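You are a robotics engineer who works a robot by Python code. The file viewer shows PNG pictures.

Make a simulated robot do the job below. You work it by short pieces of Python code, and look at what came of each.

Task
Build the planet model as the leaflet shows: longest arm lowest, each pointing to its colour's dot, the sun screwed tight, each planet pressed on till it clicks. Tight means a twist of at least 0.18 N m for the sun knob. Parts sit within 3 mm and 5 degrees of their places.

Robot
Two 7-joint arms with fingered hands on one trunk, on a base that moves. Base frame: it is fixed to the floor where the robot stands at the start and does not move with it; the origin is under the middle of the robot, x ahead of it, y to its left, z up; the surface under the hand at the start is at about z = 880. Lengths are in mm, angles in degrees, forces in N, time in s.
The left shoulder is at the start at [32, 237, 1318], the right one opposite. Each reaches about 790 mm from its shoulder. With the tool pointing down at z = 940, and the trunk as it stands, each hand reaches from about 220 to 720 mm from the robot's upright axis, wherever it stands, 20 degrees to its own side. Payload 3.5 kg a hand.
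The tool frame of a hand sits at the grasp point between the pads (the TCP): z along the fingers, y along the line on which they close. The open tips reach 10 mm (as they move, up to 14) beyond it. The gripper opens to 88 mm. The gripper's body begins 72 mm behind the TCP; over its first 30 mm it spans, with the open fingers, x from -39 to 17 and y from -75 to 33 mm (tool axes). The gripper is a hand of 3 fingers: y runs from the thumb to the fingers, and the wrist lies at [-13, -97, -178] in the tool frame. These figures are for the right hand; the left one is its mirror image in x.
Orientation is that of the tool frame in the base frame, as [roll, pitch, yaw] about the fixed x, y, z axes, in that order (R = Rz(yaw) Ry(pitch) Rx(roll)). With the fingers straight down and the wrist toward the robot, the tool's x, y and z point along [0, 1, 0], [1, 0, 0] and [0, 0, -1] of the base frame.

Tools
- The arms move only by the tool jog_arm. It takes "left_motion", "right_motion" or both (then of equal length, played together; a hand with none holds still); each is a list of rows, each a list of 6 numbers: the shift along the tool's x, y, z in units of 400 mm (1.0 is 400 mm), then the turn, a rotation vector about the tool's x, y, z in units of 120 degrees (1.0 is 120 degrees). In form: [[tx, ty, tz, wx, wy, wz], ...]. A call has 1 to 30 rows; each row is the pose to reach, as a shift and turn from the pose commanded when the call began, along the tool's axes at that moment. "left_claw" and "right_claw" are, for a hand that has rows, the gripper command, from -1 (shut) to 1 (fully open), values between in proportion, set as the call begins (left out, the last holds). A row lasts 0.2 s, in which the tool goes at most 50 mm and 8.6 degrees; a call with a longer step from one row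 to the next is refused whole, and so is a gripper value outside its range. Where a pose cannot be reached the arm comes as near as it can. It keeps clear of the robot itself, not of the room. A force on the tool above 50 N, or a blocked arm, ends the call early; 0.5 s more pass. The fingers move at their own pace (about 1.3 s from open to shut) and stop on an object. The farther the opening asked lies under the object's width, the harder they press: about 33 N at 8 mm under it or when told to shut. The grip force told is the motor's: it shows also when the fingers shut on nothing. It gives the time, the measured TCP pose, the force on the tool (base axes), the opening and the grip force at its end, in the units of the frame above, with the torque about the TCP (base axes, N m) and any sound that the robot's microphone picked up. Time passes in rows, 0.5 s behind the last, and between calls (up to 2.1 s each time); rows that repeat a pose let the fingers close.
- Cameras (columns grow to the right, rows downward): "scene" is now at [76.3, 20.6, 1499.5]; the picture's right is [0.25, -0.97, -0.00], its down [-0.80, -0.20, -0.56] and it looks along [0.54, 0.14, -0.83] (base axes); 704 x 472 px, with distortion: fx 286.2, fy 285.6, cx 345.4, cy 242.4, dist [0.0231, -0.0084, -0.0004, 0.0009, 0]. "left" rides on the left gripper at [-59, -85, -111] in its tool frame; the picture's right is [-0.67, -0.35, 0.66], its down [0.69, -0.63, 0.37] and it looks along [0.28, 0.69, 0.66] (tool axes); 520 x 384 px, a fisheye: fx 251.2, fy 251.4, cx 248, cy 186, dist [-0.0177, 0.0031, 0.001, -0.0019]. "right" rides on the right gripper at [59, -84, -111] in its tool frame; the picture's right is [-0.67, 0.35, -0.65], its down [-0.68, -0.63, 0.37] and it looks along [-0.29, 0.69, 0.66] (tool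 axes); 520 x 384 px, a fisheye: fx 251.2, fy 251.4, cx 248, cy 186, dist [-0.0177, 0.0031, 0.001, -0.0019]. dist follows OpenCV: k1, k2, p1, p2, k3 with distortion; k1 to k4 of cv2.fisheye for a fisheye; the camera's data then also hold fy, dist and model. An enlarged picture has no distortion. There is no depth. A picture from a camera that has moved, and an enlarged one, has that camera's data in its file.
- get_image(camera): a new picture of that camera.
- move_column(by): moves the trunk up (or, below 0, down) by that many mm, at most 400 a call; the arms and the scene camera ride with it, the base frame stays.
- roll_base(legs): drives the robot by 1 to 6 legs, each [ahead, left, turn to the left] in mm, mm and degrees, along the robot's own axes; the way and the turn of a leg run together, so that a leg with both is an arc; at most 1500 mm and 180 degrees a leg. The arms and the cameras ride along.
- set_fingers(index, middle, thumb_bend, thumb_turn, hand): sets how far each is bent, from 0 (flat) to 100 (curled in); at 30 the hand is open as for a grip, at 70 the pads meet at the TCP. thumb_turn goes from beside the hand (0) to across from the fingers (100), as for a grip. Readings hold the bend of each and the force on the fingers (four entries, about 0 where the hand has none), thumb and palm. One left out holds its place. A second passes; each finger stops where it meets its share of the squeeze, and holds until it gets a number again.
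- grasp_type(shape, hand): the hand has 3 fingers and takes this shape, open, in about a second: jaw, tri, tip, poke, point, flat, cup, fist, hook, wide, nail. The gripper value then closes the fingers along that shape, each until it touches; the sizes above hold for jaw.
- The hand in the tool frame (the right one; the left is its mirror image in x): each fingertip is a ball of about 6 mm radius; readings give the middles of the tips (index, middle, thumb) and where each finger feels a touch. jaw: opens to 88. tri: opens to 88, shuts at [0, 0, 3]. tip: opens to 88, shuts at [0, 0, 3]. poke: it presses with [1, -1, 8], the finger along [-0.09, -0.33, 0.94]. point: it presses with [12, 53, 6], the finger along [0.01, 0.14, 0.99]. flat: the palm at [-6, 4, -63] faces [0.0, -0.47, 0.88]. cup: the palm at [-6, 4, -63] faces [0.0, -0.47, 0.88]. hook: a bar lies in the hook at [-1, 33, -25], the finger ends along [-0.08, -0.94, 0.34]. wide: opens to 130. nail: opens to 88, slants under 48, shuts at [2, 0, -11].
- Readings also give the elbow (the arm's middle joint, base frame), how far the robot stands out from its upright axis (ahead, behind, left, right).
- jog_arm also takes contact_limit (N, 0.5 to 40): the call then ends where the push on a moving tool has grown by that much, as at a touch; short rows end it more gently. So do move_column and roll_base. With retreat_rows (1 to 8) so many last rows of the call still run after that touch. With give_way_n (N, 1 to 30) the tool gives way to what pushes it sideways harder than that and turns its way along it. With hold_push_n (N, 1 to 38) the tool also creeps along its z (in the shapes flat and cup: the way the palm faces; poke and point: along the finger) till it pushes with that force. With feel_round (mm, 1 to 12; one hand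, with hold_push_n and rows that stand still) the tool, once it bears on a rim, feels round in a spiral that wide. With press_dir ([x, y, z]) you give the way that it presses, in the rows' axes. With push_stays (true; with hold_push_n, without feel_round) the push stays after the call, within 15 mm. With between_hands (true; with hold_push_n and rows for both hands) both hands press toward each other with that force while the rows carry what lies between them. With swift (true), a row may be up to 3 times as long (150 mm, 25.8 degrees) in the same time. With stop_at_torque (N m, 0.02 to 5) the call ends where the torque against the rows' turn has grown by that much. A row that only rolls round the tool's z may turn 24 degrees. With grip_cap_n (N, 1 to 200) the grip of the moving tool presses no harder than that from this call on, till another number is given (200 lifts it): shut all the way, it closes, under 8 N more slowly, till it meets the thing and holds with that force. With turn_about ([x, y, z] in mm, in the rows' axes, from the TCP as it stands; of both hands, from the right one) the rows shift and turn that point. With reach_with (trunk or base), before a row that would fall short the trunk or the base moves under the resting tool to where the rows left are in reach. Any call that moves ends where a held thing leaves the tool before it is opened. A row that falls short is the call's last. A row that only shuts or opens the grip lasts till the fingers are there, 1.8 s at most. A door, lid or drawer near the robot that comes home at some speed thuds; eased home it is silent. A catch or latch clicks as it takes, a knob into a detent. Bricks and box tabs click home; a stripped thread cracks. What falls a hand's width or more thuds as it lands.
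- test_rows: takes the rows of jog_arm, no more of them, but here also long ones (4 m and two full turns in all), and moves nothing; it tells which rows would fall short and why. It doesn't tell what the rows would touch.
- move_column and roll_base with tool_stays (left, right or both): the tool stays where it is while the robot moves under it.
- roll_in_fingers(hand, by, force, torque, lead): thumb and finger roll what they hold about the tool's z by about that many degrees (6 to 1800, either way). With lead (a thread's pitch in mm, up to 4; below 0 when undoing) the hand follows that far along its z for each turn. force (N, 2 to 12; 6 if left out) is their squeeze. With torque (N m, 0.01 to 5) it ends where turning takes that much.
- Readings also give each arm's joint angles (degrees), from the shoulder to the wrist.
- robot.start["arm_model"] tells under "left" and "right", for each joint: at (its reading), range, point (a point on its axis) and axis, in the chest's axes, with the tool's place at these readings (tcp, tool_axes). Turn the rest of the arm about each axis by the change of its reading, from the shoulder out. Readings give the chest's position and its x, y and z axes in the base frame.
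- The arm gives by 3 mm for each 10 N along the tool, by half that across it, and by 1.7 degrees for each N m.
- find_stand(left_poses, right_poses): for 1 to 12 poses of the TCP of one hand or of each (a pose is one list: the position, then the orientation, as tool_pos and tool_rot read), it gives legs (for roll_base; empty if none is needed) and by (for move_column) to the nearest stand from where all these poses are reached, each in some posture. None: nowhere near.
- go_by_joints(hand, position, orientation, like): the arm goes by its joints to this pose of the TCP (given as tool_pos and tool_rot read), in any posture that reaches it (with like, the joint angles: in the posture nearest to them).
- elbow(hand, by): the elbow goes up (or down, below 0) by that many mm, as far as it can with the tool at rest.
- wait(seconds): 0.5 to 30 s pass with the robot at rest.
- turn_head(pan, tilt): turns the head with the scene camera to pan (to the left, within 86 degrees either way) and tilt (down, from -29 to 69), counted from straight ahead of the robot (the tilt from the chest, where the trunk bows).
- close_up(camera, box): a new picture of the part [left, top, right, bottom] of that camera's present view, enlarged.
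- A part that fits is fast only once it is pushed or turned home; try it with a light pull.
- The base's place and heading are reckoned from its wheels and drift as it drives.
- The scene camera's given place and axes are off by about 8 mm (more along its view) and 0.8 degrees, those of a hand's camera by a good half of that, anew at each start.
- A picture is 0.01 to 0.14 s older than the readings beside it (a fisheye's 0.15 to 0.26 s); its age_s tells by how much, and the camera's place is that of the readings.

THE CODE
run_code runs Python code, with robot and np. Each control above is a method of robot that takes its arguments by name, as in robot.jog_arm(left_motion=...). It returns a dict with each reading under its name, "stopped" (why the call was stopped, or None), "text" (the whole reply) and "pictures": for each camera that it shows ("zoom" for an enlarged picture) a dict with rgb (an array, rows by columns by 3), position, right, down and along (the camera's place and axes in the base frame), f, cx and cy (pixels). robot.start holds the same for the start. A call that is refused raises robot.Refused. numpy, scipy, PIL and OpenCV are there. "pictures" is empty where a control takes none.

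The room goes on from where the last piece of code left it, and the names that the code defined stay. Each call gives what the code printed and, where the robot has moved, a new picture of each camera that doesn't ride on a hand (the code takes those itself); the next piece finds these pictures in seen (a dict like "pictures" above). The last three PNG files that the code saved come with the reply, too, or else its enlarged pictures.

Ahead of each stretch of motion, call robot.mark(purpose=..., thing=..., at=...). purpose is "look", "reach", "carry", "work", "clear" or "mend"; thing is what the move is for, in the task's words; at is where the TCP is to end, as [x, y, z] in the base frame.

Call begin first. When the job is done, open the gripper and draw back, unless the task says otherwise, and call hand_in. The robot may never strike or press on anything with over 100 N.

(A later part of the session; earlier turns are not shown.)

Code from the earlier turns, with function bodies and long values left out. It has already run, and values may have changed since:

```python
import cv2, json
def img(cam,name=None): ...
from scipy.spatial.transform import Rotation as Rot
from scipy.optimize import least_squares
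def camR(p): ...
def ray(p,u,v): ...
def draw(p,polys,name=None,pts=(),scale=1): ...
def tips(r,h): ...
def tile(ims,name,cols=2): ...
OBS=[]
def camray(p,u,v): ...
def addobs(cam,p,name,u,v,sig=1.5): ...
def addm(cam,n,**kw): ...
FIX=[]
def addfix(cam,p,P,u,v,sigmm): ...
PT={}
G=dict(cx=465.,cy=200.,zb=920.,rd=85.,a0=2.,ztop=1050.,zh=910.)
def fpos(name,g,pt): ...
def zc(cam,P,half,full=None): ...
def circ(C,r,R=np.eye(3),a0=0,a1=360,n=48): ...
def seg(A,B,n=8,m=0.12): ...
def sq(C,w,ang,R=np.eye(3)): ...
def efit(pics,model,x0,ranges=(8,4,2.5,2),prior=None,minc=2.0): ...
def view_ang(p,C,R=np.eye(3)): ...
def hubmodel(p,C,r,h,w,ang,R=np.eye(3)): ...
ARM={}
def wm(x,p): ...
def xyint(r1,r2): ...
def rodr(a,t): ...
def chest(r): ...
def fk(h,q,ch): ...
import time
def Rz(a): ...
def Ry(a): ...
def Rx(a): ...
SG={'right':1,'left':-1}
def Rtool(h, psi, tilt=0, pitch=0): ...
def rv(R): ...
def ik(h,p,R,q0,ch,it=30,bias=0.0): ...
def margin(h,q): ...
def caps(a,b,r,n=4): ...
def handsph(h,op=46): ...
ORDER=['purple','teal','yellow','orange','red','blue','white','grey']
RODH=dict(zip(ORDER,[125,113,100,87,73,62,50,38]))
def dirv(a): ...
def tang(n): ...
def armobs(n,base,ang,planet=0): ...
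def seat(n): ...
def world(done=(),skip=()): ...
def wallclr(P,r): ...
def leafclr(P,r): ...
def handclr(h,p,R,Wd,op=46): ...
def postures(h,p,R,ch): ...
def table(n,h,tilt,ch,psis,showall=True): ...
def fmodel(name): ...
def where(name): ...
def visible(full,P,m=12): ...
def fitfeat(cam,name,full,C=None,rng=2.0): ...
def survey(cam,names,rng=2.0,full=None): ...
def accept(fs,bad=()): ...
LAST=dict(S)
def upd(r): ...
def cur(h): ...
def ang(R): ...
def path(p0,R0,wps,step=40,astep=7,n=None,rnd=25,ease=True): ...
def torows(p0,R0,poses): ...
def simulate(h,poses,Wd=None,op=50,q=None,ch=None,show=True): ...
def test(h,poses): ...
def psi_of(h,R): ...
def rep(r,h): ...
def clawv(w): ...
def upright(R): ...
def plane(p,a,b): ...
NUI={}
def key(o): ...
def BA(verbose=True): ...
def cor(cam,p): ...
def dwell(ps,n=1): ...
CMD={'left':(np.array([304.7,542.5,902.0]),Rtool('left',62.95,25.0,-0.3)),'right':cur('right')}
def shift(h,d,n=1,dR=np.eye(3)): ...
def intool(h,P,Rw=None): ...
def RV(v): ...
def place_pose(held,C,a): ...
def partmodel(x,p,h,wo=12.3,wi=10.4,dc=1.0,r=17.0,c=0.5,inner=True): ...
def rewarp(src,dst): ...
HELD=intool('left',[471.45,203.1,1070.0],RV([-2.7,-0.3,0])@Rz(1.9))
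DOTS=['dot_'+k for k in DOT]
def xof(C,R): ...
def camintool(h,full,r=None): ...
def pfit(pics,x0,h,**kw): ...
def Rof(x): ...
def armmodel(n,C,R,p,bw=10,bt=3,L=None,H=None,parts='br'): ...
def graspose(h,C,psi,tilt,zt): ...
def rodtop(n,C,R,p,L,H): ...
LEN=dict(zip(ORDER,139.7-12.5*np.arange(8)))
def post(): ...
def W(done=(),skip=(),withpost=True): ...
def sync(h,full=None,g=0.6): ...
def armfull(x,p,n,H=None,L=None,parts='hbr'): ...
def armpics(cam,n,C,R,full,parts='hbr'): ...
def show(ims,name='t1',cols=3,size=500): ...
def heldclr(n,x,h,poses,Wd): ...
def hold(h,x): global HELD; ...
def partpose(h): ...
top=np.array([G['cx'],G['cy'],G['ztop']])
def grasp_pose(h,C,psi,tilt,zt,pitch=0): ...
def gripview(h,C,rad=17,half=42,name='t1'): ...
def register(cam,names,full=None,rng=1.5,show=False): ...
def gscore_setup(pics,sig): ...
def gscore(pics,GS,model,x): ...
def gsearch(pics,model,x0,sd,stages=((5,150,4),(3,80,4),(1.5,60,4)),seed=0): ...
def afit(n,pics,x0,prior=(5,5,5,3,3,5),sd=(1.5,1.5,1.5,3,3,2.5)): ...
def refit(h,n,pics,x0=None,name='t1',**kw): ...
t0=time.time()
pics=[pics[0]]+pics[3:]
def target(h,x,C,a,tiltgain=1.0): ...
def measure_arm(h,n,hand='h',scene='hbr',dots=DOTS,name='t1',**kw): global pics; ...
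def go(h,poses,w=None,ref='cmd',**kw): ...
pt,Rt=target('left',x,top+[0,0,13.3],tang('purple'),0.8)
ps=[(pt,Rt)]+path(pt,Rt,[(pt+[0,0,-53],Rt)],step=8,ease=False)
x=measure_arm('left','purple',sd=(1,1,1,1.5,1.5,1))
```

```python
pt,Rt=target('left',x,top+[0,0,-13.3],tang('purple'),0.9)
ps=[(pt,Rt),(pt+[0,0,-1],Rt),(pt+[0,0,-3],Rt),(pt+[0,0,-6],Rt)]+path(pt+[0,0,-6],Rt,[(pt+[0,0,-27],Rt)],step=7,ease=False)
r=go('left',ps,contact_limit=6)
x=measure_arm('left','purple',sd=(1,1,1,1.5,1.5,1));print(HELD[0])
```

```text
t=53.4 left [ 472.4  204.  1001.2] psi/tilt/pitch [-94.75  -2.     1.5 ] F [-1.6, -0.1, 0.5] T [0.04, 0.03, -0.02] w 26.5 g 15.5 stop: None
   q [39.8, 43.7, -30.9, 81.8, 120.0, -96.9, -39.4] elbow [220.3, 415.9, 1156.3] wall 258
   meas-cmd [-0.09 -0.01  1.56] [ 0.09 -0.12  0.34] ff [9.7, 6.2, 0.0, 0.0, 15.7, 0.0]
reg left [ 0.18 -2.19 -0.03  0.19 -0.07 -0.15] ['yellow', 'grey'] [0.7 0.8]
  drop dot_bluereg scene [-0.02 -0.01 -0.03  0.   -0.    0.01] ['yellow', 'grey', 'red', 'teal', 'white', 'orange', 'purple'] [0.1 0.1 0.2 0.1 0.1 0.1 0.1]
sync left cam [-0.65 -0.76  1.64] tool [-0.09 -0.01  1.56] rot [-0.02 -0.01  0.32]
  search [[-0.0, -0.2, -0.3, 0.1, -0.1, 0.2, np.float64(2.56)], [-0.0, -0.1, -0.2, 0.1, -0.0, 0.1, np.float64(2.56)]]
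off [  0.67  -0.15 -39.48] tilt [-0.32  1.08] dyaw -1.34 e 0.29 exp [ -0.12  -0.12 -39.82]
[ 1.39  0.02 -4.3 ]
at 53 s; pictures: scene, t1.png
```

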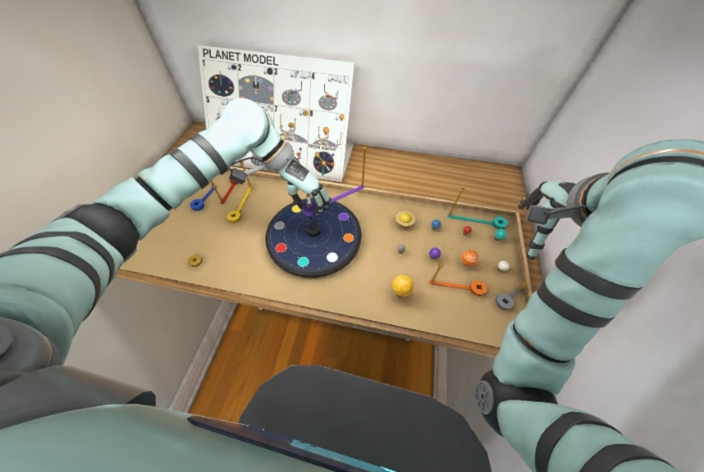

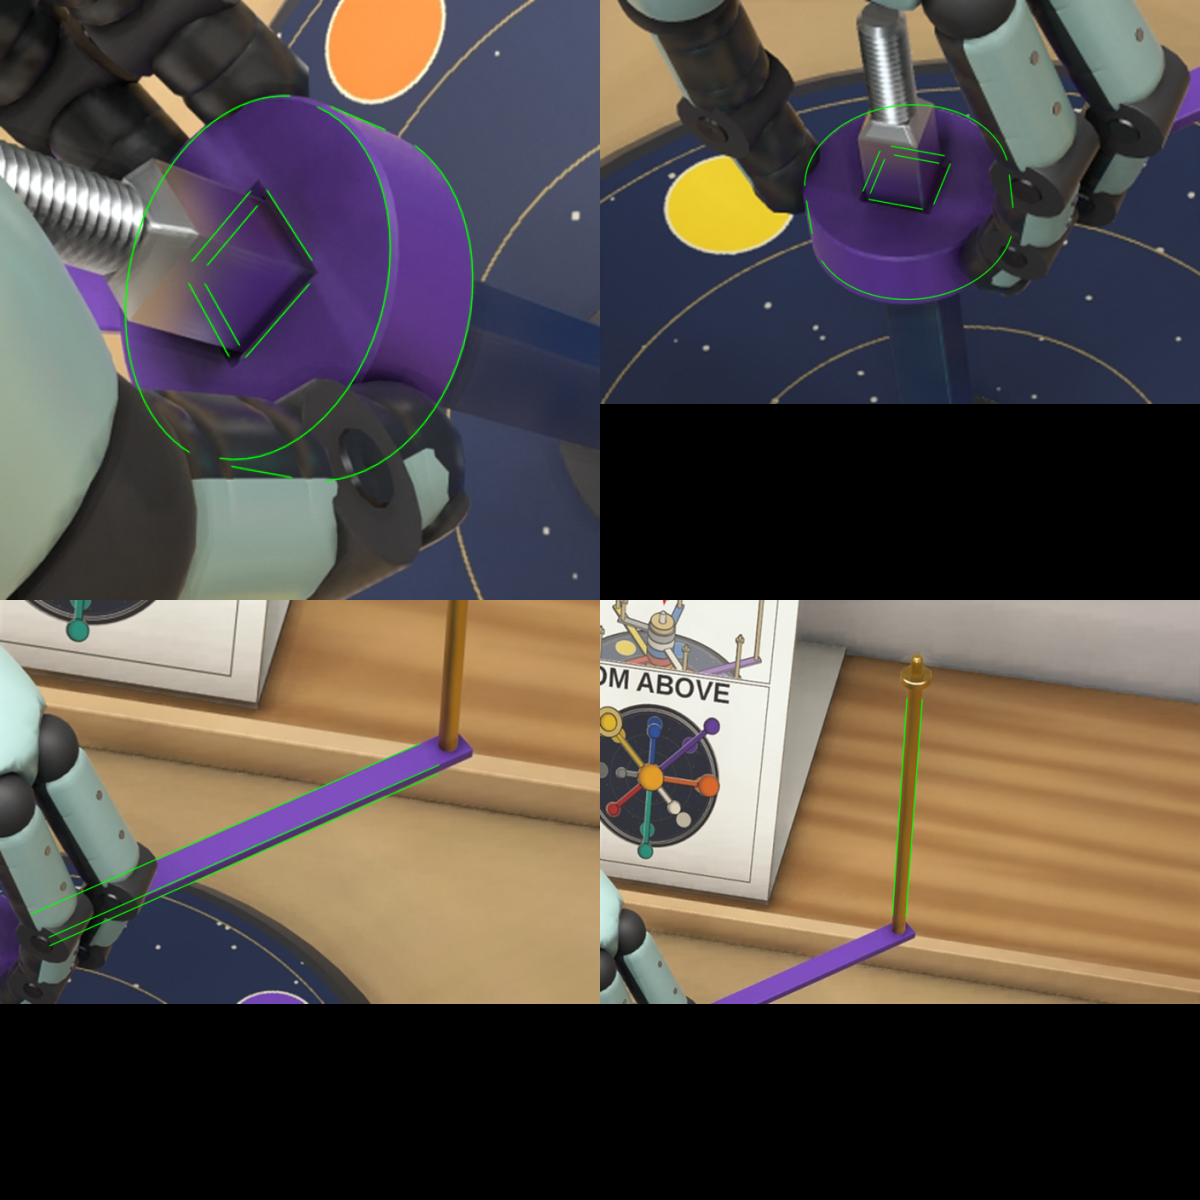

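```python
def pivot_poses(h,Cw,dt,dz,n=8):
    pc,Rc=CMD[h];y=Rc[:,1].copy();y[2]=0;y/=np.linalg.norm(y);out=[]
    for t in np.arange(1,n+1)/n:
        dR=RV(y*SG[h]*dt*t);out.append((np.array(Cw)+dR@(pc-Cw)+[0,0,-dz*t],dR@Rc))
    return out
Cw=np.array([top[0]+0.2,top[1],x[2]-6])
ps=pivot_poses('left',Cw,24.5-psi_of('left',CMD['left'][1])[1],8);print(ps[-1][0],psi_of('left',ps[-1][1]))
pe,Re=ps[-1];ps2=path(pe,Re,[(pe+[0,0,-58],Re)],step=8,ease=False)
simulate('left',ps+ps2,world([],['purple']),op=34);t=test('left',ps+ps2);assert 'every row' in t['text']
r=go('left',[CMD['left']]+ps,grip_cap_n=5,contact_limit=6);print(r['left_fingertips'])
fl,_=register('left',DOTS);fsn,_=register('scene',DOTS)
C=np.array([*top[:2],x[2]-8]);R=Rz(tang('purple'))
pics=armpics('left','purple',C,R,fl,'h')+armpics('scene','purple',C,R,fsn,'hbr')
x=refit('left','purple',pics,xof(C,R),sd=(.5,.5,2,1.5,1.5,1.5))
```

```text
[473.18 203.81 992.28] [-94.28  24.51   1.44]
sim left 16 rows err 0.3 margin 20 elbowwall 269 clr 114 q [  57.   25.  -42.   27.  136. -118.  -44.] elbow [ 294.  302. 1182.]
test: every row is in reach
left fingertips at the last pose, as now bent (base frame): [[467.0, 187.0, 933.0], [479.0, 185.0, 927.0], [474.0, 225.0, 930.0]]
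t=55.6 left [474.3 204.3 994.3] psi/tilt/pitch [-94.33  24.71   1.45] F [-1.6, -0.5, 2.5] T [0.02, -0.03, -0.02] w 27.8 g 4.8 stop: None
   q [56.4, 34.2, -43.3, 46.2, 144.0, -121.1, -29.1] elbow [285.4, 347.6, 1194.2] wall 329
   meas-cmd [1.12 0.49 2.02] [ 0.    0.2  -0.05] ff [4.0, 3.1, 0.0, 0.0, 5.3, 0.0]
[[-5.8, 20.2, 3.9], [9.0, 19.6, 1.9], [-0.6, -21.5, 2.7]]
  drop dot_orange  drop dot_greyreg left [ 0.5  -0.92  1.25 -0.08  0.1   0.21] ['blue', 'red', 'teal', 'white'] [1.1 1.5 1.2 0.8]
reg scene [-0.02 -0.05  0.    0.01 -0.    0.01] ['yellow', 'grey', 'red', 'teal', 'white', 'orange', 'purple'] [0.2 0.1 0.1 0.2 0.1 0.1 0.1]
  search [[0.1, -0.1, -0.0, 0.2, 0.1, 0.2, np.float64(2.72)], [0.1, -0.1, -0.0, 0.1, 0.0, 0.1, np.float64(2.72)]]
off [  0.84   0.27 -46.14] tilt [0.71 2.93] dyaw 0.06 e 0.37 exp [  3.28  -0.38 -48.32]
at 56 s; pictures: scene, t1.png
```

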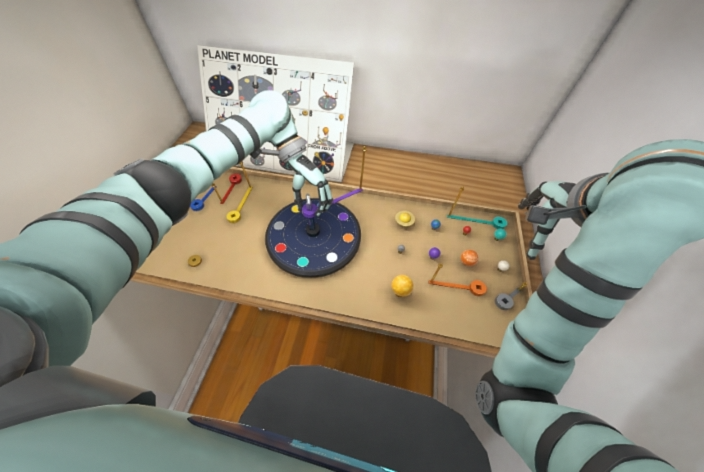

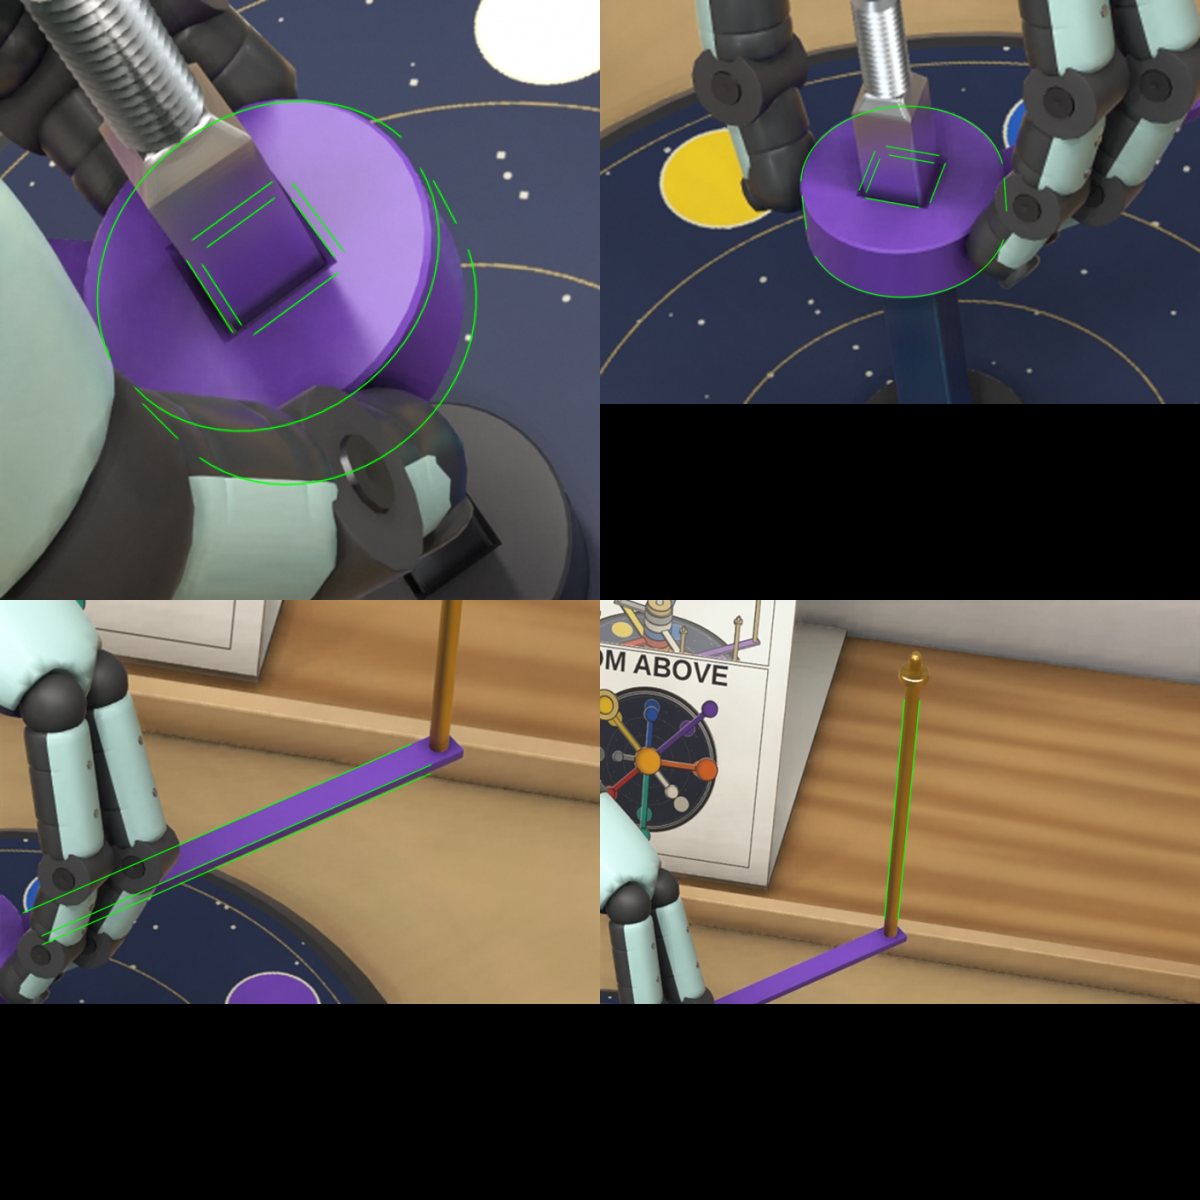

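```python
robot.mark(purpose='carry',thing='purple arm',at=[float(G['cx']),float(G['cy']),933.])
Cw=np.array([top[0],top[1],x[2]-6])
ps=pivot_poses('left',Cw,-2,4,1);pe,Re=ps[-1];pe=pe+[-0.4,0,0];ps=[(pe,Re)]
ps+=path(pe,Re,[(pe+[0,0,-(x[2]-4-(G['zb']+26))-0.8],Re)],step=8,ease=False)
r=go('left',dwell(ps),grip_cap_n=10,contact_limit=7)
def onpost(h,n,z,hand='h',scene='hbr'):
    global pics
    fsn,_=register('scene',DOTS);C=np.array([*top[:2],z]);R=Rz(tang(n));pics=[]
    if hand: fl,_=register(h,DOTS);pics=armpics(h,n,C,R,fl,hand)
    pics+=armpics('scene',n,C,R,fsn,scene)
    x=refit(h,n,pics,xof(C,R),sd=(.5,.5,2,1.5,1.5,1.5));print('above seat',x[2]-(seat(n)[2]+12));return x
x=onpost('left','purple',CMD['left'][0][2]+5,'')
```

```text
t=58.5 left [473.8 204.7 933.7] psi/tilt/pitch [-94.46  22.21   1.57] F [2.0, 0.9, 3.8] T [-0.02, -0.05, -0.01] w 27.3 g 9.5 stop: None
   q [54.2, 28.4, -41.7, 36.0, 134.9, -115.2, -42.3] elbow [285.0, 322.6, 1174.1] wall 354
   meas-cmd [1.04 0.89 1.95] [-0.16 -0.29 -0.12] ff [6.2, 4.6, 0.0, 0.0, 10.3, 0.1]
reg scene [ 0.03 -0.01 -0.05  0.    0.    0.  ] ['yellow', 'grey', 'red', 'teal', 'white', 'orange', 'purple'] [0.5 0.2 0.2 0.1 0.2 0.1 0.2]
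  search [[1.6, 0.9, -2.4, 0.0, -0.7, -0.4, np.float64(2.32)], [0.8, 0.5, -1.3, -0.2, -0.5, -0.4, np.float64(2.32)]]
off [  -1.51   -0.78 -104.3 ] tilt [-0.14  1.09] dyaw 0.41 e 0.26 exp [   2.75   -0.37 -108.75]
above seat 1.5828632448678945
at 58 s; pictures: scene, t1.png
```

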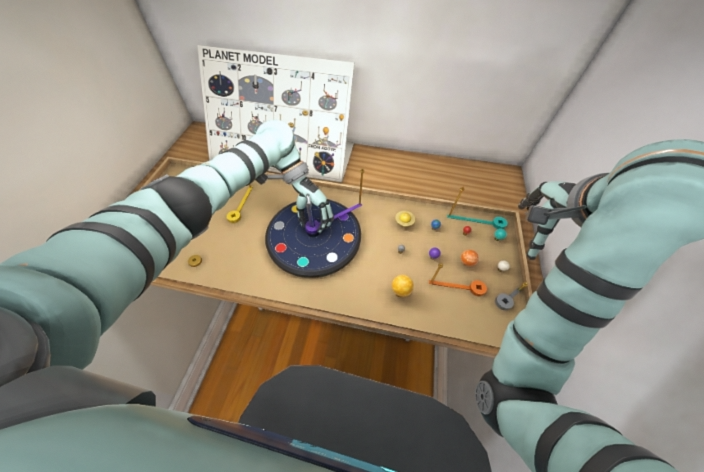

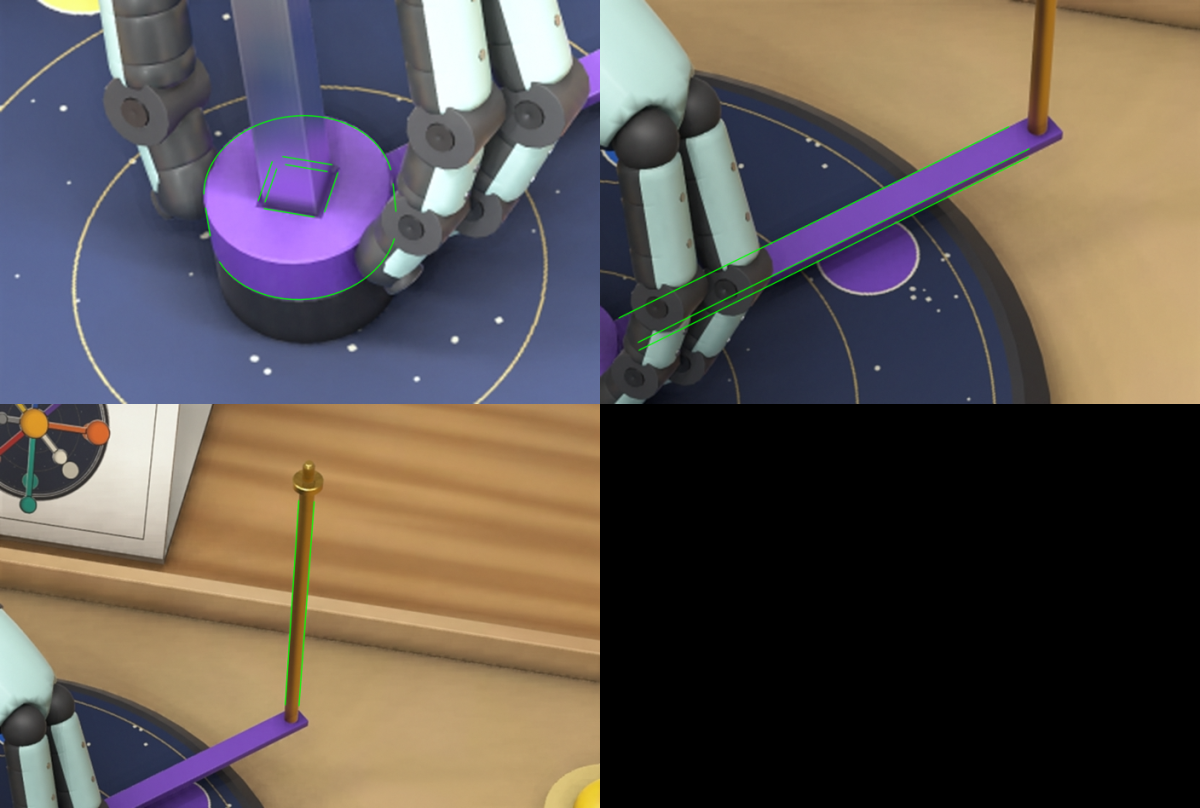

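```python
RODH.update(purple=122,teal=110,yellow=98,orange=85,red=73,blue=61,white=49,grey=37)
def plan_arm(n,h,psi,q,pose0,ch,tilt_end=23,verbose=True):
    k=ORDER.index(n);A=ARM[n];D=(tang(n)-A['ang']+180)%360-180;Wd=world(ORDER[:k],[n])
    pg,Rg=grasp_pose(h,A['C'],psi,5,899.5);Rp=Rz(D)@Rg;z=seat(n)[2]+9
    legs=[path(*pose0,[(pg+[0,0,150],Rg),(pg+[0,0,20],Rg)]),path(pg+[0,0,20],Rg,[(pg,Rg)]),
          path(pg,Rg,[(pg+[0,0,130],Rz(D*.1)@Rg),(np.array([*top[:2],1075.]),Rp)])]
    Rt=Rtool(h,psi+D,tilt_end if k<5 else 5)
    legs+=[path(np.array([*top[:2],1075.]),Rp,[(np.array([*top[:2],1000.]),Rp),(np.array([*top[:2],min(z,992.)]),Rt),(np.array([*top[:2],z]),Rt)],step=15)]
    pe=np.array([*top[:2],z])-Rt[:,2]*(1085-z);legs+=[path(np.array([*top[:2],z]),Rt,[(pe,Rt)])]
    s=''
    for l in legs:
        q,o=simulate(h,l,Wd,op=48,q=q,ch=ch,show=False);s+='| e%.0f m%3.0f w%4.0f c%3.0f '%(o[:,0].max(),o[:,1].min(),o[:,2].min(),o[:,3].min())
    if verbose: print('%-7s%5.0f'%(n,psi),s)
    return q,(pe,Rt)
for st in [(30,150,0),(30,185,0)]:
    ch=(chest(LAST)[0]+st,chest(LAST)[1]);print(st)
    qR=np.array(LAST['right_joint angles']);poR=(cur('right')[0]+st,cur('right')[1])
    qL,_=simulate('left',path(*CMD['left'],[(np.array([520,204,1060.]),CMD['left'][1]),(np.array([450,260,1100.]),Rtool('left',-50,5))]),show=False);poL=(np.array([450,260,1100.])+st,Rtool('left',-50,5))
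    qR,poR=plan_arm('teal','right',-52,qR,poR,ch)
    qL,poL=plan_arm('yellow','left',-55,qL,poL,ch)
    plan_arm('orange','right',-50,qR,poR,ch)
    qR,poR=plan_arm('orange','right',-112,qR,poR,ch)
    qL,poL=plan_arm('red','left',40,qL,poL,ch)
    plan_arm('blue','left',42,qL,poL,ch)
    qL,poL=plan_arm('blue','left',-60,qL,poL,ch)
    qL,poL=plan_arm('white','left',20,qL,poL,ch)
    qR,poR=plan_arm('grey','right',-95,qR,poR,ch)
```

```text
(30, 150, 0)
teal     -52 | e0 m 10 w 107 c 18 | e0 m 46 w 113 c 11 | e0 m 21 w  95 c 17 | e0 m 22 w 214 c 20 | e0 m 27 w 187 c 28 
yellow   -55 | e0 m 40 w  31 c 36 | e0 m 60 w  78 c 25 | e0 m 26 w  38 c 34 | e0 m 28 w 139 c  3 | e0 m 27 w  91 c 28 
orange   -50 | e0 m 16 w  40 c 26 | e0 m 34 w  39 c 19 | e0 m 16 w -10 c 25 | e39 m  0 w 242 c 20 | e65 m  0 w 309 c 29 
orange  -112 | e0 m  5 w 151 c 14 | e0 m 16 w 240 c  4 | e0 m 15 w 192 c 11 | e0 m 23 w 230 c -1 | e0 m 24 w 224 c 19 
red       40 | e0 m 27 w  74 c 12 | e0 m 65 w 128 c 16 | e0 m 27 w  87 c -0 | e0 m 28 w 130 c 18 | e0 m 24 w  90 c 32 
blue      42 | e0 m 21 w   7 c 34 | e0 m 47 w  36 c 42 | e11 m  0 w  11 c 41 | e0 m  1 w 421 c 20 | e0 m  3 w 422 c 37 
blue     -60 | e0 m 24 w  10 c 34 | e0 m 37 w  54 c 63 | e0 m 32 w  15 c 39 | e0 m 35 w 127 c  3 | e0 m 36 w 124 c 29 
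white     20 | e0 m 31 w  -3 c 28 | e0 m 67 w  29 c 55 | e0 m 32 w  -2 c 28 | e0 m 37 w 127 c  7 | e0 m 37 w 125 c 28 
grey     -95 | e88 m  0 w -55 c 13 | e0 m 10 w  52 c 51 | e0 m  2 w  57 c  5 | e0 m 32 w 193 c -6 | e0 m 32 w 196 c 15 
(30, 185, 0)
teal     -52 | e0 m 10 w 128 c 18 | e0 m 41 w 136 c 11 | e0 m 24 w 116 c 17 | e0 m 24 w 239 c 20 | e0 m 28 w 210 c 28 
yellow   -55 | e0 m 39 w   0 c 36 | e0 m 57 w  52 c 25 | e0 m 27 w  15 c 34 | e0 m 31 w 129 c  3 | e0 m 28 w  82 c 28 
orange   -50 | e0 m 17 w  77 c 26 | e0 m 35 w  77 c 19 | e0 m 18 w  23 c 25 | e24 m 13 w 246 c 20 | e51 m 11 w 345 c 29 
orange  -112 | e0 m  5 w 171 c 14 | e0 m 20 w 254 c  4 | e0 m 17 w 217 c 11 | e0 m 24 w 254 c -1 | e0 m 25 w 246 c 19 
red       40 | e0 m 28 w  60 c 12 | e0 m 62 w 108 c 16 | e0 m 31 w  70 c -0 | e0 m 31 w 122 c 18 | e0 m 26 w  83 c 32 
blue      42 | e0 m 21 w -16 c 34 | e0 m 45 w  12 c 42 | e15 m  0 w -12 c 41 | e0 m  4 w 404 c 20 | e0 m  5 w 405 c 37 
blue     -60 | e0 m 26 w -20 c 34 | e0 m 41 w  19 c 63 | e0 m 35 w -17 c 39 | e0 m 38 w 120 c  3 | e0 m 38 w 117 c 29 
white     20 | e0 m 31 w -35 c 28 | e0 m 69 w  -5 c 55 | e0 m 32 w -34 c 28 | e0 m 39 w 119 c  7 | e0 m 40 w 117 c 28 
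grey     -95 | e0 m  0 w 117 c 13 | e0 m 37 w 167 c 51 | e0 m 14 w 167 c  5 | e0 m 29 w 231 c -6 | e0 m 29 w 235 c 15
at 58 s; pictures: none, as the robot has not moved
```

```python
def plan_arm(n,h,psi,q,pose0,ch,tilt_end=23,verbose=True):
    k=ORDER.index(n);A=ARM[n];D=(tang(n)-A['ang']+180)%360-180;Wd=world(ORDER[:k],[n])
    pg,Rg=grasp_pose(h,A['C'],psi,5,899.5);Rp=Rz(D)@Rg;z=seat(n)[2]+9
    ph=np.array([*top[:2],1075.]);u=(ph-pg)*[1,1,0];u/=np.linalg.norm(u)
    def mid(Ra,Rb,t): return Rot.from_rotvec(rv(Rb@Ra.T)*t).as_matrix()@Ra
    legs=[path(*pose0,[(pg+u*130+[0,0,150],mid(pose0[1],Rg,.55)),(pg+[0,0,70],Rg),(pg+[0,0,20],Rg)]),path(pg+[0,0,20],Rg,[(pg,Rg)]),
          path(pg,Rg,[(pg+[0,0,70],Rg),(pg+u*130+[0,0,160],Rz(D*.4)@Rg),(ph,Rp)])]
    Rt=Rtool(h,psi+D,tilt_end if k<5 else 5)
    legs+=[path(ph,Rp,[(np.array([*top[:2],1000.]),Rp),(np.array([*top[:2],min(z,992.)]),Rt),(np.array([*top[:2],z]),Rt)],step=15)]
    pe=np.array([*top[:2],z])-Rt[:,2]*(1085-z);legs+=[path(np.array([*top[:2],z]),Rt,[(pe,Rt)])]
    s=''
    for l in legs:
        q,o=simulate(h,l,Wd,op=48,q=q,ch=ch,show=False);s+='| e%.0f m%3.0f w%4.0f c%3.0f '%(o[:,0].max(),o[:,1].min(),o[:,2].min(),o[:,3].min())
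    if verbose: print('%-7s%5.0f'%(n,psi),s)
    return q,(pe,Rt)
def plan_pl(n,q,pose0,ch,psi0=-15,psi1=20):
    pg=PT['pl_'+n].copy();E=seat(n)+dirv(tang(n))*LEN[n] if n!='sun' else top.copy();E[2]=1085
    l=path(*pose0,[(pg+[0,30,110],Rtool('right',psi0)),(pg,Rtool('right',psi0))])+path(pg,Rtool('right',psi0),[(pg+[0,30,110],Rtool('right',psi0)),(E,Rtool('right',psi1))])
    q,o=simulate('right',l,q=q,ch=ch,show=False);print('%s e%.0f m%.0f w%.0f;'%(n,o[:,0].max(),o[:,1].min(),o[:,2].min()),end=' ');return q,(E,Rtool('right',psi1))
for st in [(30,130,0),(55,130,55),(55,160,55)]:
    ch=(chest(LAST)[0]+st,chest(LAST)[1]);print(st)
    qR=np.array(LAST['right_joint angles']);poR=(cur('right')[0]+st,cur('right')[1])
    qL,_=simulate('left',path(*CMD['left'],[(np.array([520,204,1060.]),CMD['left'][1]),(np.array([450,260,1080.]),Rtool('left',-50,5))]),show=False);poL=(np.array([450,260,1080.])+st,Rtool('left',-50,5))
    qR,poR=plan_arm('teal','right',-52,qR,poR,ch)
    qL,poL=plan_arm('yellow','left',-55,qL,poL,ch)
    qR,poR=plan_arm('orange','right',-108,qR,poR,ch,5)
    qL,poL=plan_arm('red','left',40,qL,poL,ch)
    qL,poL=plan_arm('blue','left',-60,qL,poL,ch)
    qL,poL=plan_arm('white','left',20,qL,poL,ch)
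    qR,poR=plan_arm('grey','right',-91,qR,poR,ch)
    for n in ['sun','red','blue','white','grey','purple','teal','yellow','orange']: qR,poR=plan_pl(n,qR,poR,ch)
    print()
```

```text
(30, 130, 0)
teal     -52 | e0 m 12 w  93 c 18 | e0 m 45 w  98 c 11 | e0 m 21 w  93 c 18 | e0 m 21 w 199 c 20 | e0 m 27 w 172 c 28 
yellow   -55 | e0 m 36 w  58 c 36 | e0 m 62 w  90 c 25 | e0 m 25 w  65 c 34 | e0 m 26 w 143 c  3 | e0 m 27 w  95 c 28 
orange  -108 | e0 m  8 w 118 c 14 | e0 m 20 w 205 c  4 | e0 m 14 w 170 c 11 | e0 m 23 w 218 c  1 | e0 m 24 w 216 c 23 
red       40 | e0 m 27 w  88 c  6 | e0 m 64 w 142 c 16 | e0 m 25 w 106 c  5 | e0 m 26 w 137 c 18 | e0 m 24 w  97 c 32 
blue     -60 | e0 m 24 w  32 c 34 | e0 m 36 w  76 c 63 | e0 m 34 w  39 c 38 | e0 m 34 w 133 c  3 | e0 m 35 w 131 c 29 
white     20 | e0 m 33 w  19 c 27 | e0 m 63 w  51 c 55 | e0 m 33 w  18 c 31 | e0 m 36 w 134 c  7 | e0 m 36 w 132 c 28 
grey     -91 | e0 m 12 w  87 c 11 | e0 m 33 w 134 c 51 | e0 m 13 w 139 c 11 | e0 m 24 w 205 c -8 | e0 m 25 w 210 c 15 
sun e0 m9 w70; red e0 m13 w53; blue e0 m15 w72; white e0 m20 w-15; grey e0 m22 w72; purple e0 m23 w27; teal e0 m12 w-5; yellow e0 m15 w94; orange e0 m23 w-30; 
(55, 130, 55)
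teal     -52 | e0 m 13 w  92 c 18 | e0 m 44 w 100 c 11 | e0 m 24 w  90 c 18 | e0 m 24 w 185 c 20 | e0 m 29 w 150 c 28 
yellow   -55 | e0 m 35 w  57 c 36 | e0 m 64 w  99 c 25 | e0 m 24 w  69 c 34 | e0 m 25 w 153 c  3 | e0 m 25 w  99 c 28 
orange  -108 | e0 m 17 w 108 c 14 | e0 m 19 w 184 c  4 | e0 m 17 w  96 c 11 | e0 m 32 w 164 c  1 | e0 m 33 w 163 c 23 
red       40 | e0 m 26 w  93 c  6 | e0 m 61 w 155 c 16 | e0 m 24 w 114 c  5 | e0 m 25 w 142 c 18 | e0 m 22 w  98 c 32 
blue     -60 | e0 m 23 w  28 c 34 | e0 m 32 w  83 c 63 | e0 m 31 w  34 c 38 | e0 m 32 w 126 c  3 | e0 m 32 w 123 c 29 
white     20 | e0 m 30 w  17 c 27 | e0 m 58 w  59 c 55 | e0 m 30 w  16 c 31 | e0 m 34 w 127 c  7 | e0 m 33 w 124 c 28 
grey     -91 | e0 m 12 w  13 c 11 | e0 m 33 w 100 c 51 | e0 m 12 w  83 c 11 | e0 m 34 w 164 c -8 | e0 m 35 w 164 c 15 
sun e0 m10 w35; red e0 m18 w22; blue e0 m20 w58; white e0 m19 w-47; grey e0 m23 w66; purple e0 m25 w19; teal e0 m17 w-23; yellow e0 m19 w97; orange e0 m22 w-32; 
(55, 160, 55)
teal     -52 | e0 m 12 w 112 c 18 | e0 m 42 w 120 c 11 | e0 m 26 w 110 c 18 | e0 m 26 w 202 c 20 | e0 m 31 w 166 c 28 
yellow   -55 | e0 m 34 w  28 c 36 | e0 m 63 w  75 c 25 | e0 m 25 w  47 c 34 | e0 m 28 w 143 c  3 | e0 m 26 w  90 c 28 
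orange  -108 | e0 m 16 w 123 c 14 | e0 m 22 w 194 c  4 | e0 m 15 w 104 c 11 | e0 m 35 w 172 c  1 | e0 m 36 w 171 c 23 
red       40 | e0 m 27 w  81 c  6 | e0 m 59 w 135 c 16 | e0 m 27 w 101 c  5 | e0 m 28 w 133 c 18 | e0 m 23 w  90 c 32 
blue     -60 | e0 m 24 w   4 c 34 | e0 m 35 w  50 c 63 | e0 m 32 w   9 c 38 | e0 m 34 w 119 c  3 | e0 m 33 w 115 c 29 
white     20 | e0 m 30 w  -9 c 27 | e0 m 65 w  28 c 55 | e0 m 30 w -10 c 31 | e0 m 35 w 119 c  7 | e0 m 35 w 116 c 28 
grey     -91 | e0 m 13 w  30 c 11 | e0 m 37 w 118 c 51 | e0 m 12 w  94 c 11 | e0 m 37 w 176 c -8 | e0 m 37 w 176 c 15 
sun e0 m8 w52; red e0 m20 w47; blue e0 m22 w80; white e0 m18 w-15; grey e0 m23 w84; purple e0 m26 w44; teal e0 m14 w6; yellow e0 m17 w113; orange e0 m23 w-4;
at 58 s; pictures: none, as the robot has not moved
```

```python
p0,R0=CMD['left'];Rw=Rtool('left',-55,5)
pw=np.array([447,292,1075.])
ps=path(p0,R0,[(p0-R0[:,2]*140,R0),(np.array([500,250,1085.]),Rtool('left',-78,14)),(pw,Rw)],rnd=35)
q,o=simulate('left',ps,W(['purple']),op=50);print(o[:,3].round());assert o[:,3].min()>5
robot.mark(purpose='clear',thing='purple arm',at=[float(v) for v in pw])
r=go('left',[CMD['left']]*2+ps,w=50)
fl,f2=register('left',DOTS+['hub_yellow']);fsn,f1=register('scene',DOTS);sync('left',fl)
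x=onpost('left','purple',938,'')
```

```text
sim left 13 rows err 0.3 margin 18 elbowwall 176 clr 9 q [ 30.  64. -22. 100. 115. -82.  -4.] elbow [ 151.  495. 1209.]
[ 9. 19. 22. 30. 39. 36. 33. 35. 35. 37. 43. 49. 54.]
t=63.8 left [ 447.4  293.1 1074.2] psi/tilt/pitch [-54.77   5.2    0.3 ] F [0.1, 0.0, -0.3] T [-0.01, -0.02, 0.01] w 51.6 g 0.1 stop: None
   q [30.2, 66.1, -23.7, 100.5, 116.2, -79.9, -4.7] elbow [149.7, 498.2, 1216.7] wall 173
   meas-cmd [ 0.4  1.1 -0.8] [-0.36 -0.01  0.23] ff [0.0, 0.0, 0.0, 0.0, 0.0, 0.0]
reg left [ 0.96 -1.06  0.75  0.06  0.15 -0.07] ['yellow', 'grey', 'teal', 'white', 'orange'] [0.4 0.6 0.4 0.3 0.5]
reg scene [-0.01  0.02 -0.08  0.    0.    0.01] ['blue', 'yellow', 'grey', 'red', 'teal', 'white', 'orange', 'purple'] [0.1 0.2 0.  0.2 0.1 0.2 0.1 0.2]
sync left cam [ 0.09 -0.63 -1.26] tool [ 0.4  1.1 -0.8] rot [-0.4   0.05  0.17]
reg scene [-0.01  0.02 -0.08  0.    0.    0.01] ['blue', 'yellow', 'grey', 'red', 'teal', 'white', 'orange', 'purple'] [0.1 0.2 0.  0.2 0.1 0.2 0.1 0.2]
  search [[1.0, 0.6, -1.7, 0.1, -0.6, -0.2, np.float64(2.62)], [0.8, 0.5, -1.3, 0.2, -0.5, -0.1, np.float64(2.62)]]
off [  -0.76   -0.69 -103.97] tilt [1.61 2.84] dyaw 0.37 e 0.25 exp [-24.35  89.07  34.59]
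above seat 1.9129064077077373
at 64 s; pictures: scene, t1.png
```

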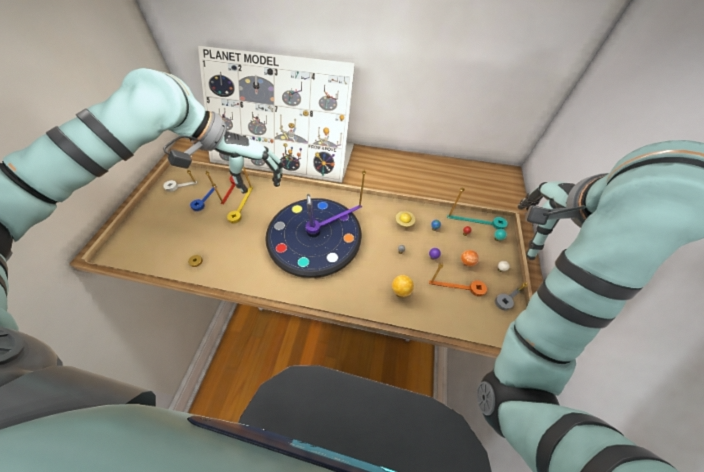

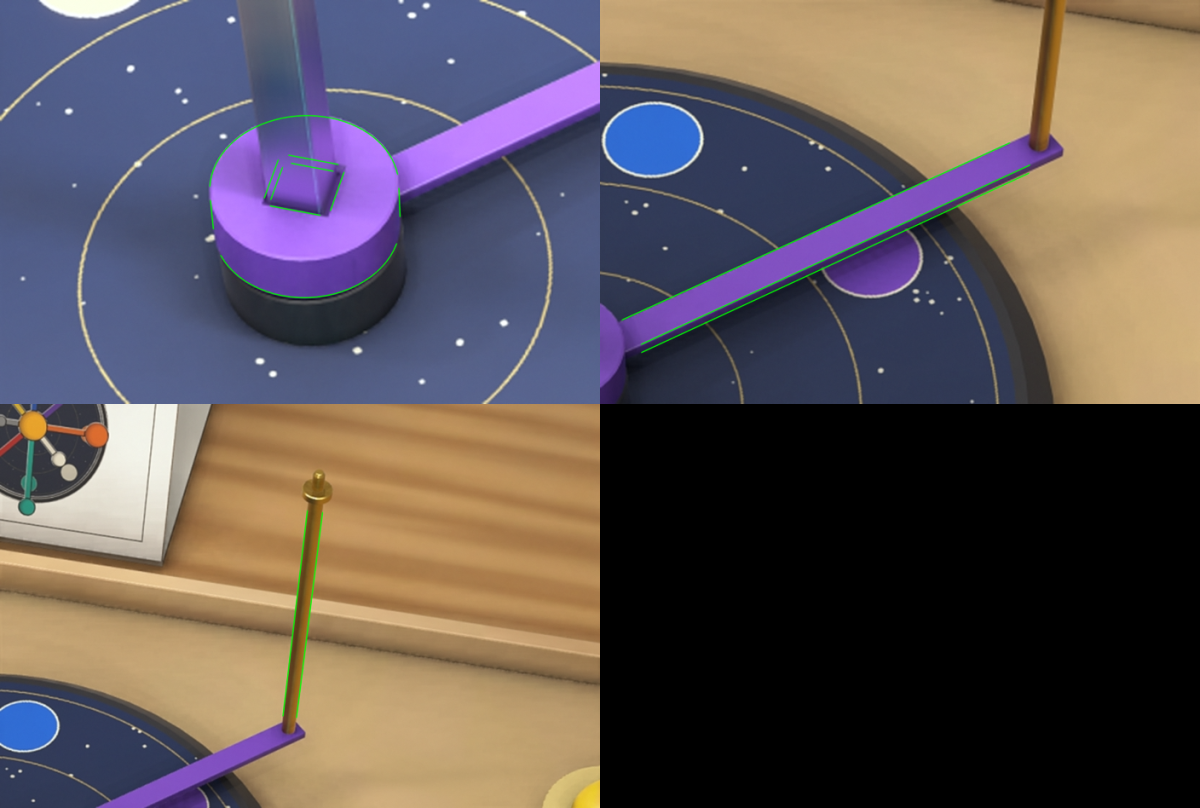

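```python
accept(f2);accept(f1)
def drive(leg,names):
    global top
    b0=np.array(LAST['robot x, y, heading']);r=upd(robot.roll_base(legs=[leg]));b1=np.array(r['robot x, y, heading'])
    print(b0,b1,r['stopped'],r['stands out'],r['chest position'])
    dR=Rz(b1[2]-b0[2])
    for h in CMD:
        p,R=CMD[h];CMD[h]=(dR@(p-[*b0[:2],0])+[*b1[:2],0],dR@R);rep(r,h);print('   ',cur(h)[0]-CMD[h][0])
    return r
def reworld(names,rng=5):
    """move my map so that it agrees with the reckoned frame after a drive"""
    global top
    full=img('scene');fs=survey('scene',names,rng,full);fs=[f for f in fs if f['e']<0.1 and abs(f['x'][2]-fmodel(f['name'])[1])<0.3]
    rays=[ray(f['p'],*f['uv']) for f in fs];P=np.array([where(f['name']) for f in fs]);c=np.array([G['cx'],G['cy'],0])
    def T(x,P): return (P-c)@Rz(x[2]).T+c+[x[0],x[1],0]
    def res(x): return np.concatenate([np.cross(p-o,d) for p,(o,d) in zip(T(x,P),rays)])
    s=least_squares(res,np.zeros(3),loss='soft_l1',f_scale=0.3);x=s.x
    print('shift',x,{f['name']:round(float(v),2) for f,v in zip(fs,np.linalg.norm(res(x).reshape(-1,3),axis=1))})
    return x,T,c
def applyworld(x,T,c):
    global top
    for n in PT: PT[n]=T(x,PT[n])
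    for n in ARM: ARM[n]['C']=T(x,ARM[n]['C']);ARM[n]['ang']+=x[2]
    old={}
    for o in OBS+FIX:
        k=key(o);o['o']=T(x,o['o']);o['R']=Rz(x[2])@o['R'];old[key(o)]=NUI.get(k,np.zeros(6))
        if 'P' in o: o['P']=T(x,o['P'])
    NUI.update(old);G['cx']+=x[0];G['cy']+=x[1];G['a0']+=x[2];top=np.array([G['cx'],G['cy'],G['ztop']])
robot.mark(purpose='reach',thing='teal arm',at=[632,-252,900])
r=drive([30,135,0],None)
NAMES=[d for d in DOTS if d!='dot_purple']+['hub_teal','hub_orange','hub_grey','washer','hub_blue','hub_white']+['pl_'+k for k in ORDER if k!='yellow']+['pl_sun']
sh=reworld(NAMES)
```

```text
[-0.4 -3.9 -0.2] [ 31.1 138.1  -0. ] None [497.0, 255.0, 575.0, 304.0] [10.1, 141.6, 1308.5]
t=65.7 left [ 480.7  431.7 1072.3] psi/tilt/pitch [-55.    5.1  -0. ] F [-0.7, -0.1, -1.0] T [0.03, -0.02, -0.02] w 51.6 g 0.1 stop: None
   q [30.5, 66.1, -24.0, 100.6, 115.9, -80.1, -4.5] elbow [181.7, 633.7, 1216.0] wall 39
    [ 3.1  -3.95 -2.07]
t=65.7 right [ 458.5  -52.6 1117.7] psi/tilt/pitch [-0.  -0.2 -0.2] F [0.7, -0.6, -0.7] T [0.01, -0.01, 0.0] w 88.0 g 0.0 stop: None
   q [28.3, -8.1, 6.0, 128.9, 58.1, -158.8, 64.4] elbow [207.5, -49.8, 1055.7] wall 242
    [ 1.05 -6.49 -0.7 ]
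scene dot_blue d=0.1,-0.6 r=12.98 e=0.04; scene dot_yellow d=0.2,-0.6 r=13.02 e=0.00; scene dot_grey d=0.3,-0.6 r=12.94 e=0.04; scene dot_red d=0.4,-0.6 r=13.02 e=0.00; scene dot_teal d=0.2,-0.6 r=12.96 e=0.01; scene dot_white d=0.1,-0.6 r=13.00 e=0.00; scene dot_orange d=0.1,-0.6 r=12.93 e=0.03; scene hub_teal d=-0.3,-0.1 r=17.02 e=0.02; scene hub_orange d=-4.7,30.2 r=59.66 e=0.01; scene hub_grey d=10.5,23.6 r=45.62 e=0.03; scene washer d=0.5,-0.7 r=15.04 e=0.03; scene hub_blue d=0.6,-0.7 r=17.03 e=0.00; scene hub_white d=0.6,-0.6 r=17.06 e=0.03; scene pl_purple d=-0.3,-0.4 r=13.39 e=0.03; scene pl_teal d=1.1,-4.8 r=11.68 e=0.04; scene pl_orange d=-0.2,-0.3 r=18.92 e=0.03; scene pl_red d=-0.3,-0.2 r=9.85 e=0.03; scene pl_blue d=-0.4,-0.3 r=11.83 e=0.04; scene pl_white d=0.0,0.0 r=11.50 e=nan; scene pl_grey d=-0.2,-0.5 r=8.87 e=0.04; scene pl_sun d=-0.1,-0.6 r=22.90 e=0.04; 
shift [ 0.73  0.09 -0.04] {'dot_blue': 0.06, 'dot_yellow': 0.02, 'dot_grey': 0.05, 'dot_red': 0.15, 'dot_teal': 0.14, 'dot_white': 0.12, 'dot_orange': 0.07, 'hub_teal': 0.2, 'washer': 0.05, 'hub_blue': 0.13, 'hub_white': 0.11, 'pl_purple': 0.1, 'pl_orange': 0.03, 'pl_red': 0.16, 'pl_blue': 0.29, 'pl_grey': 0.02, 'pl_sun': 0.2}
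at 66 s; pictures: scene, 601_zoom.png, 602_zoom.png, 603_zoom.png
```

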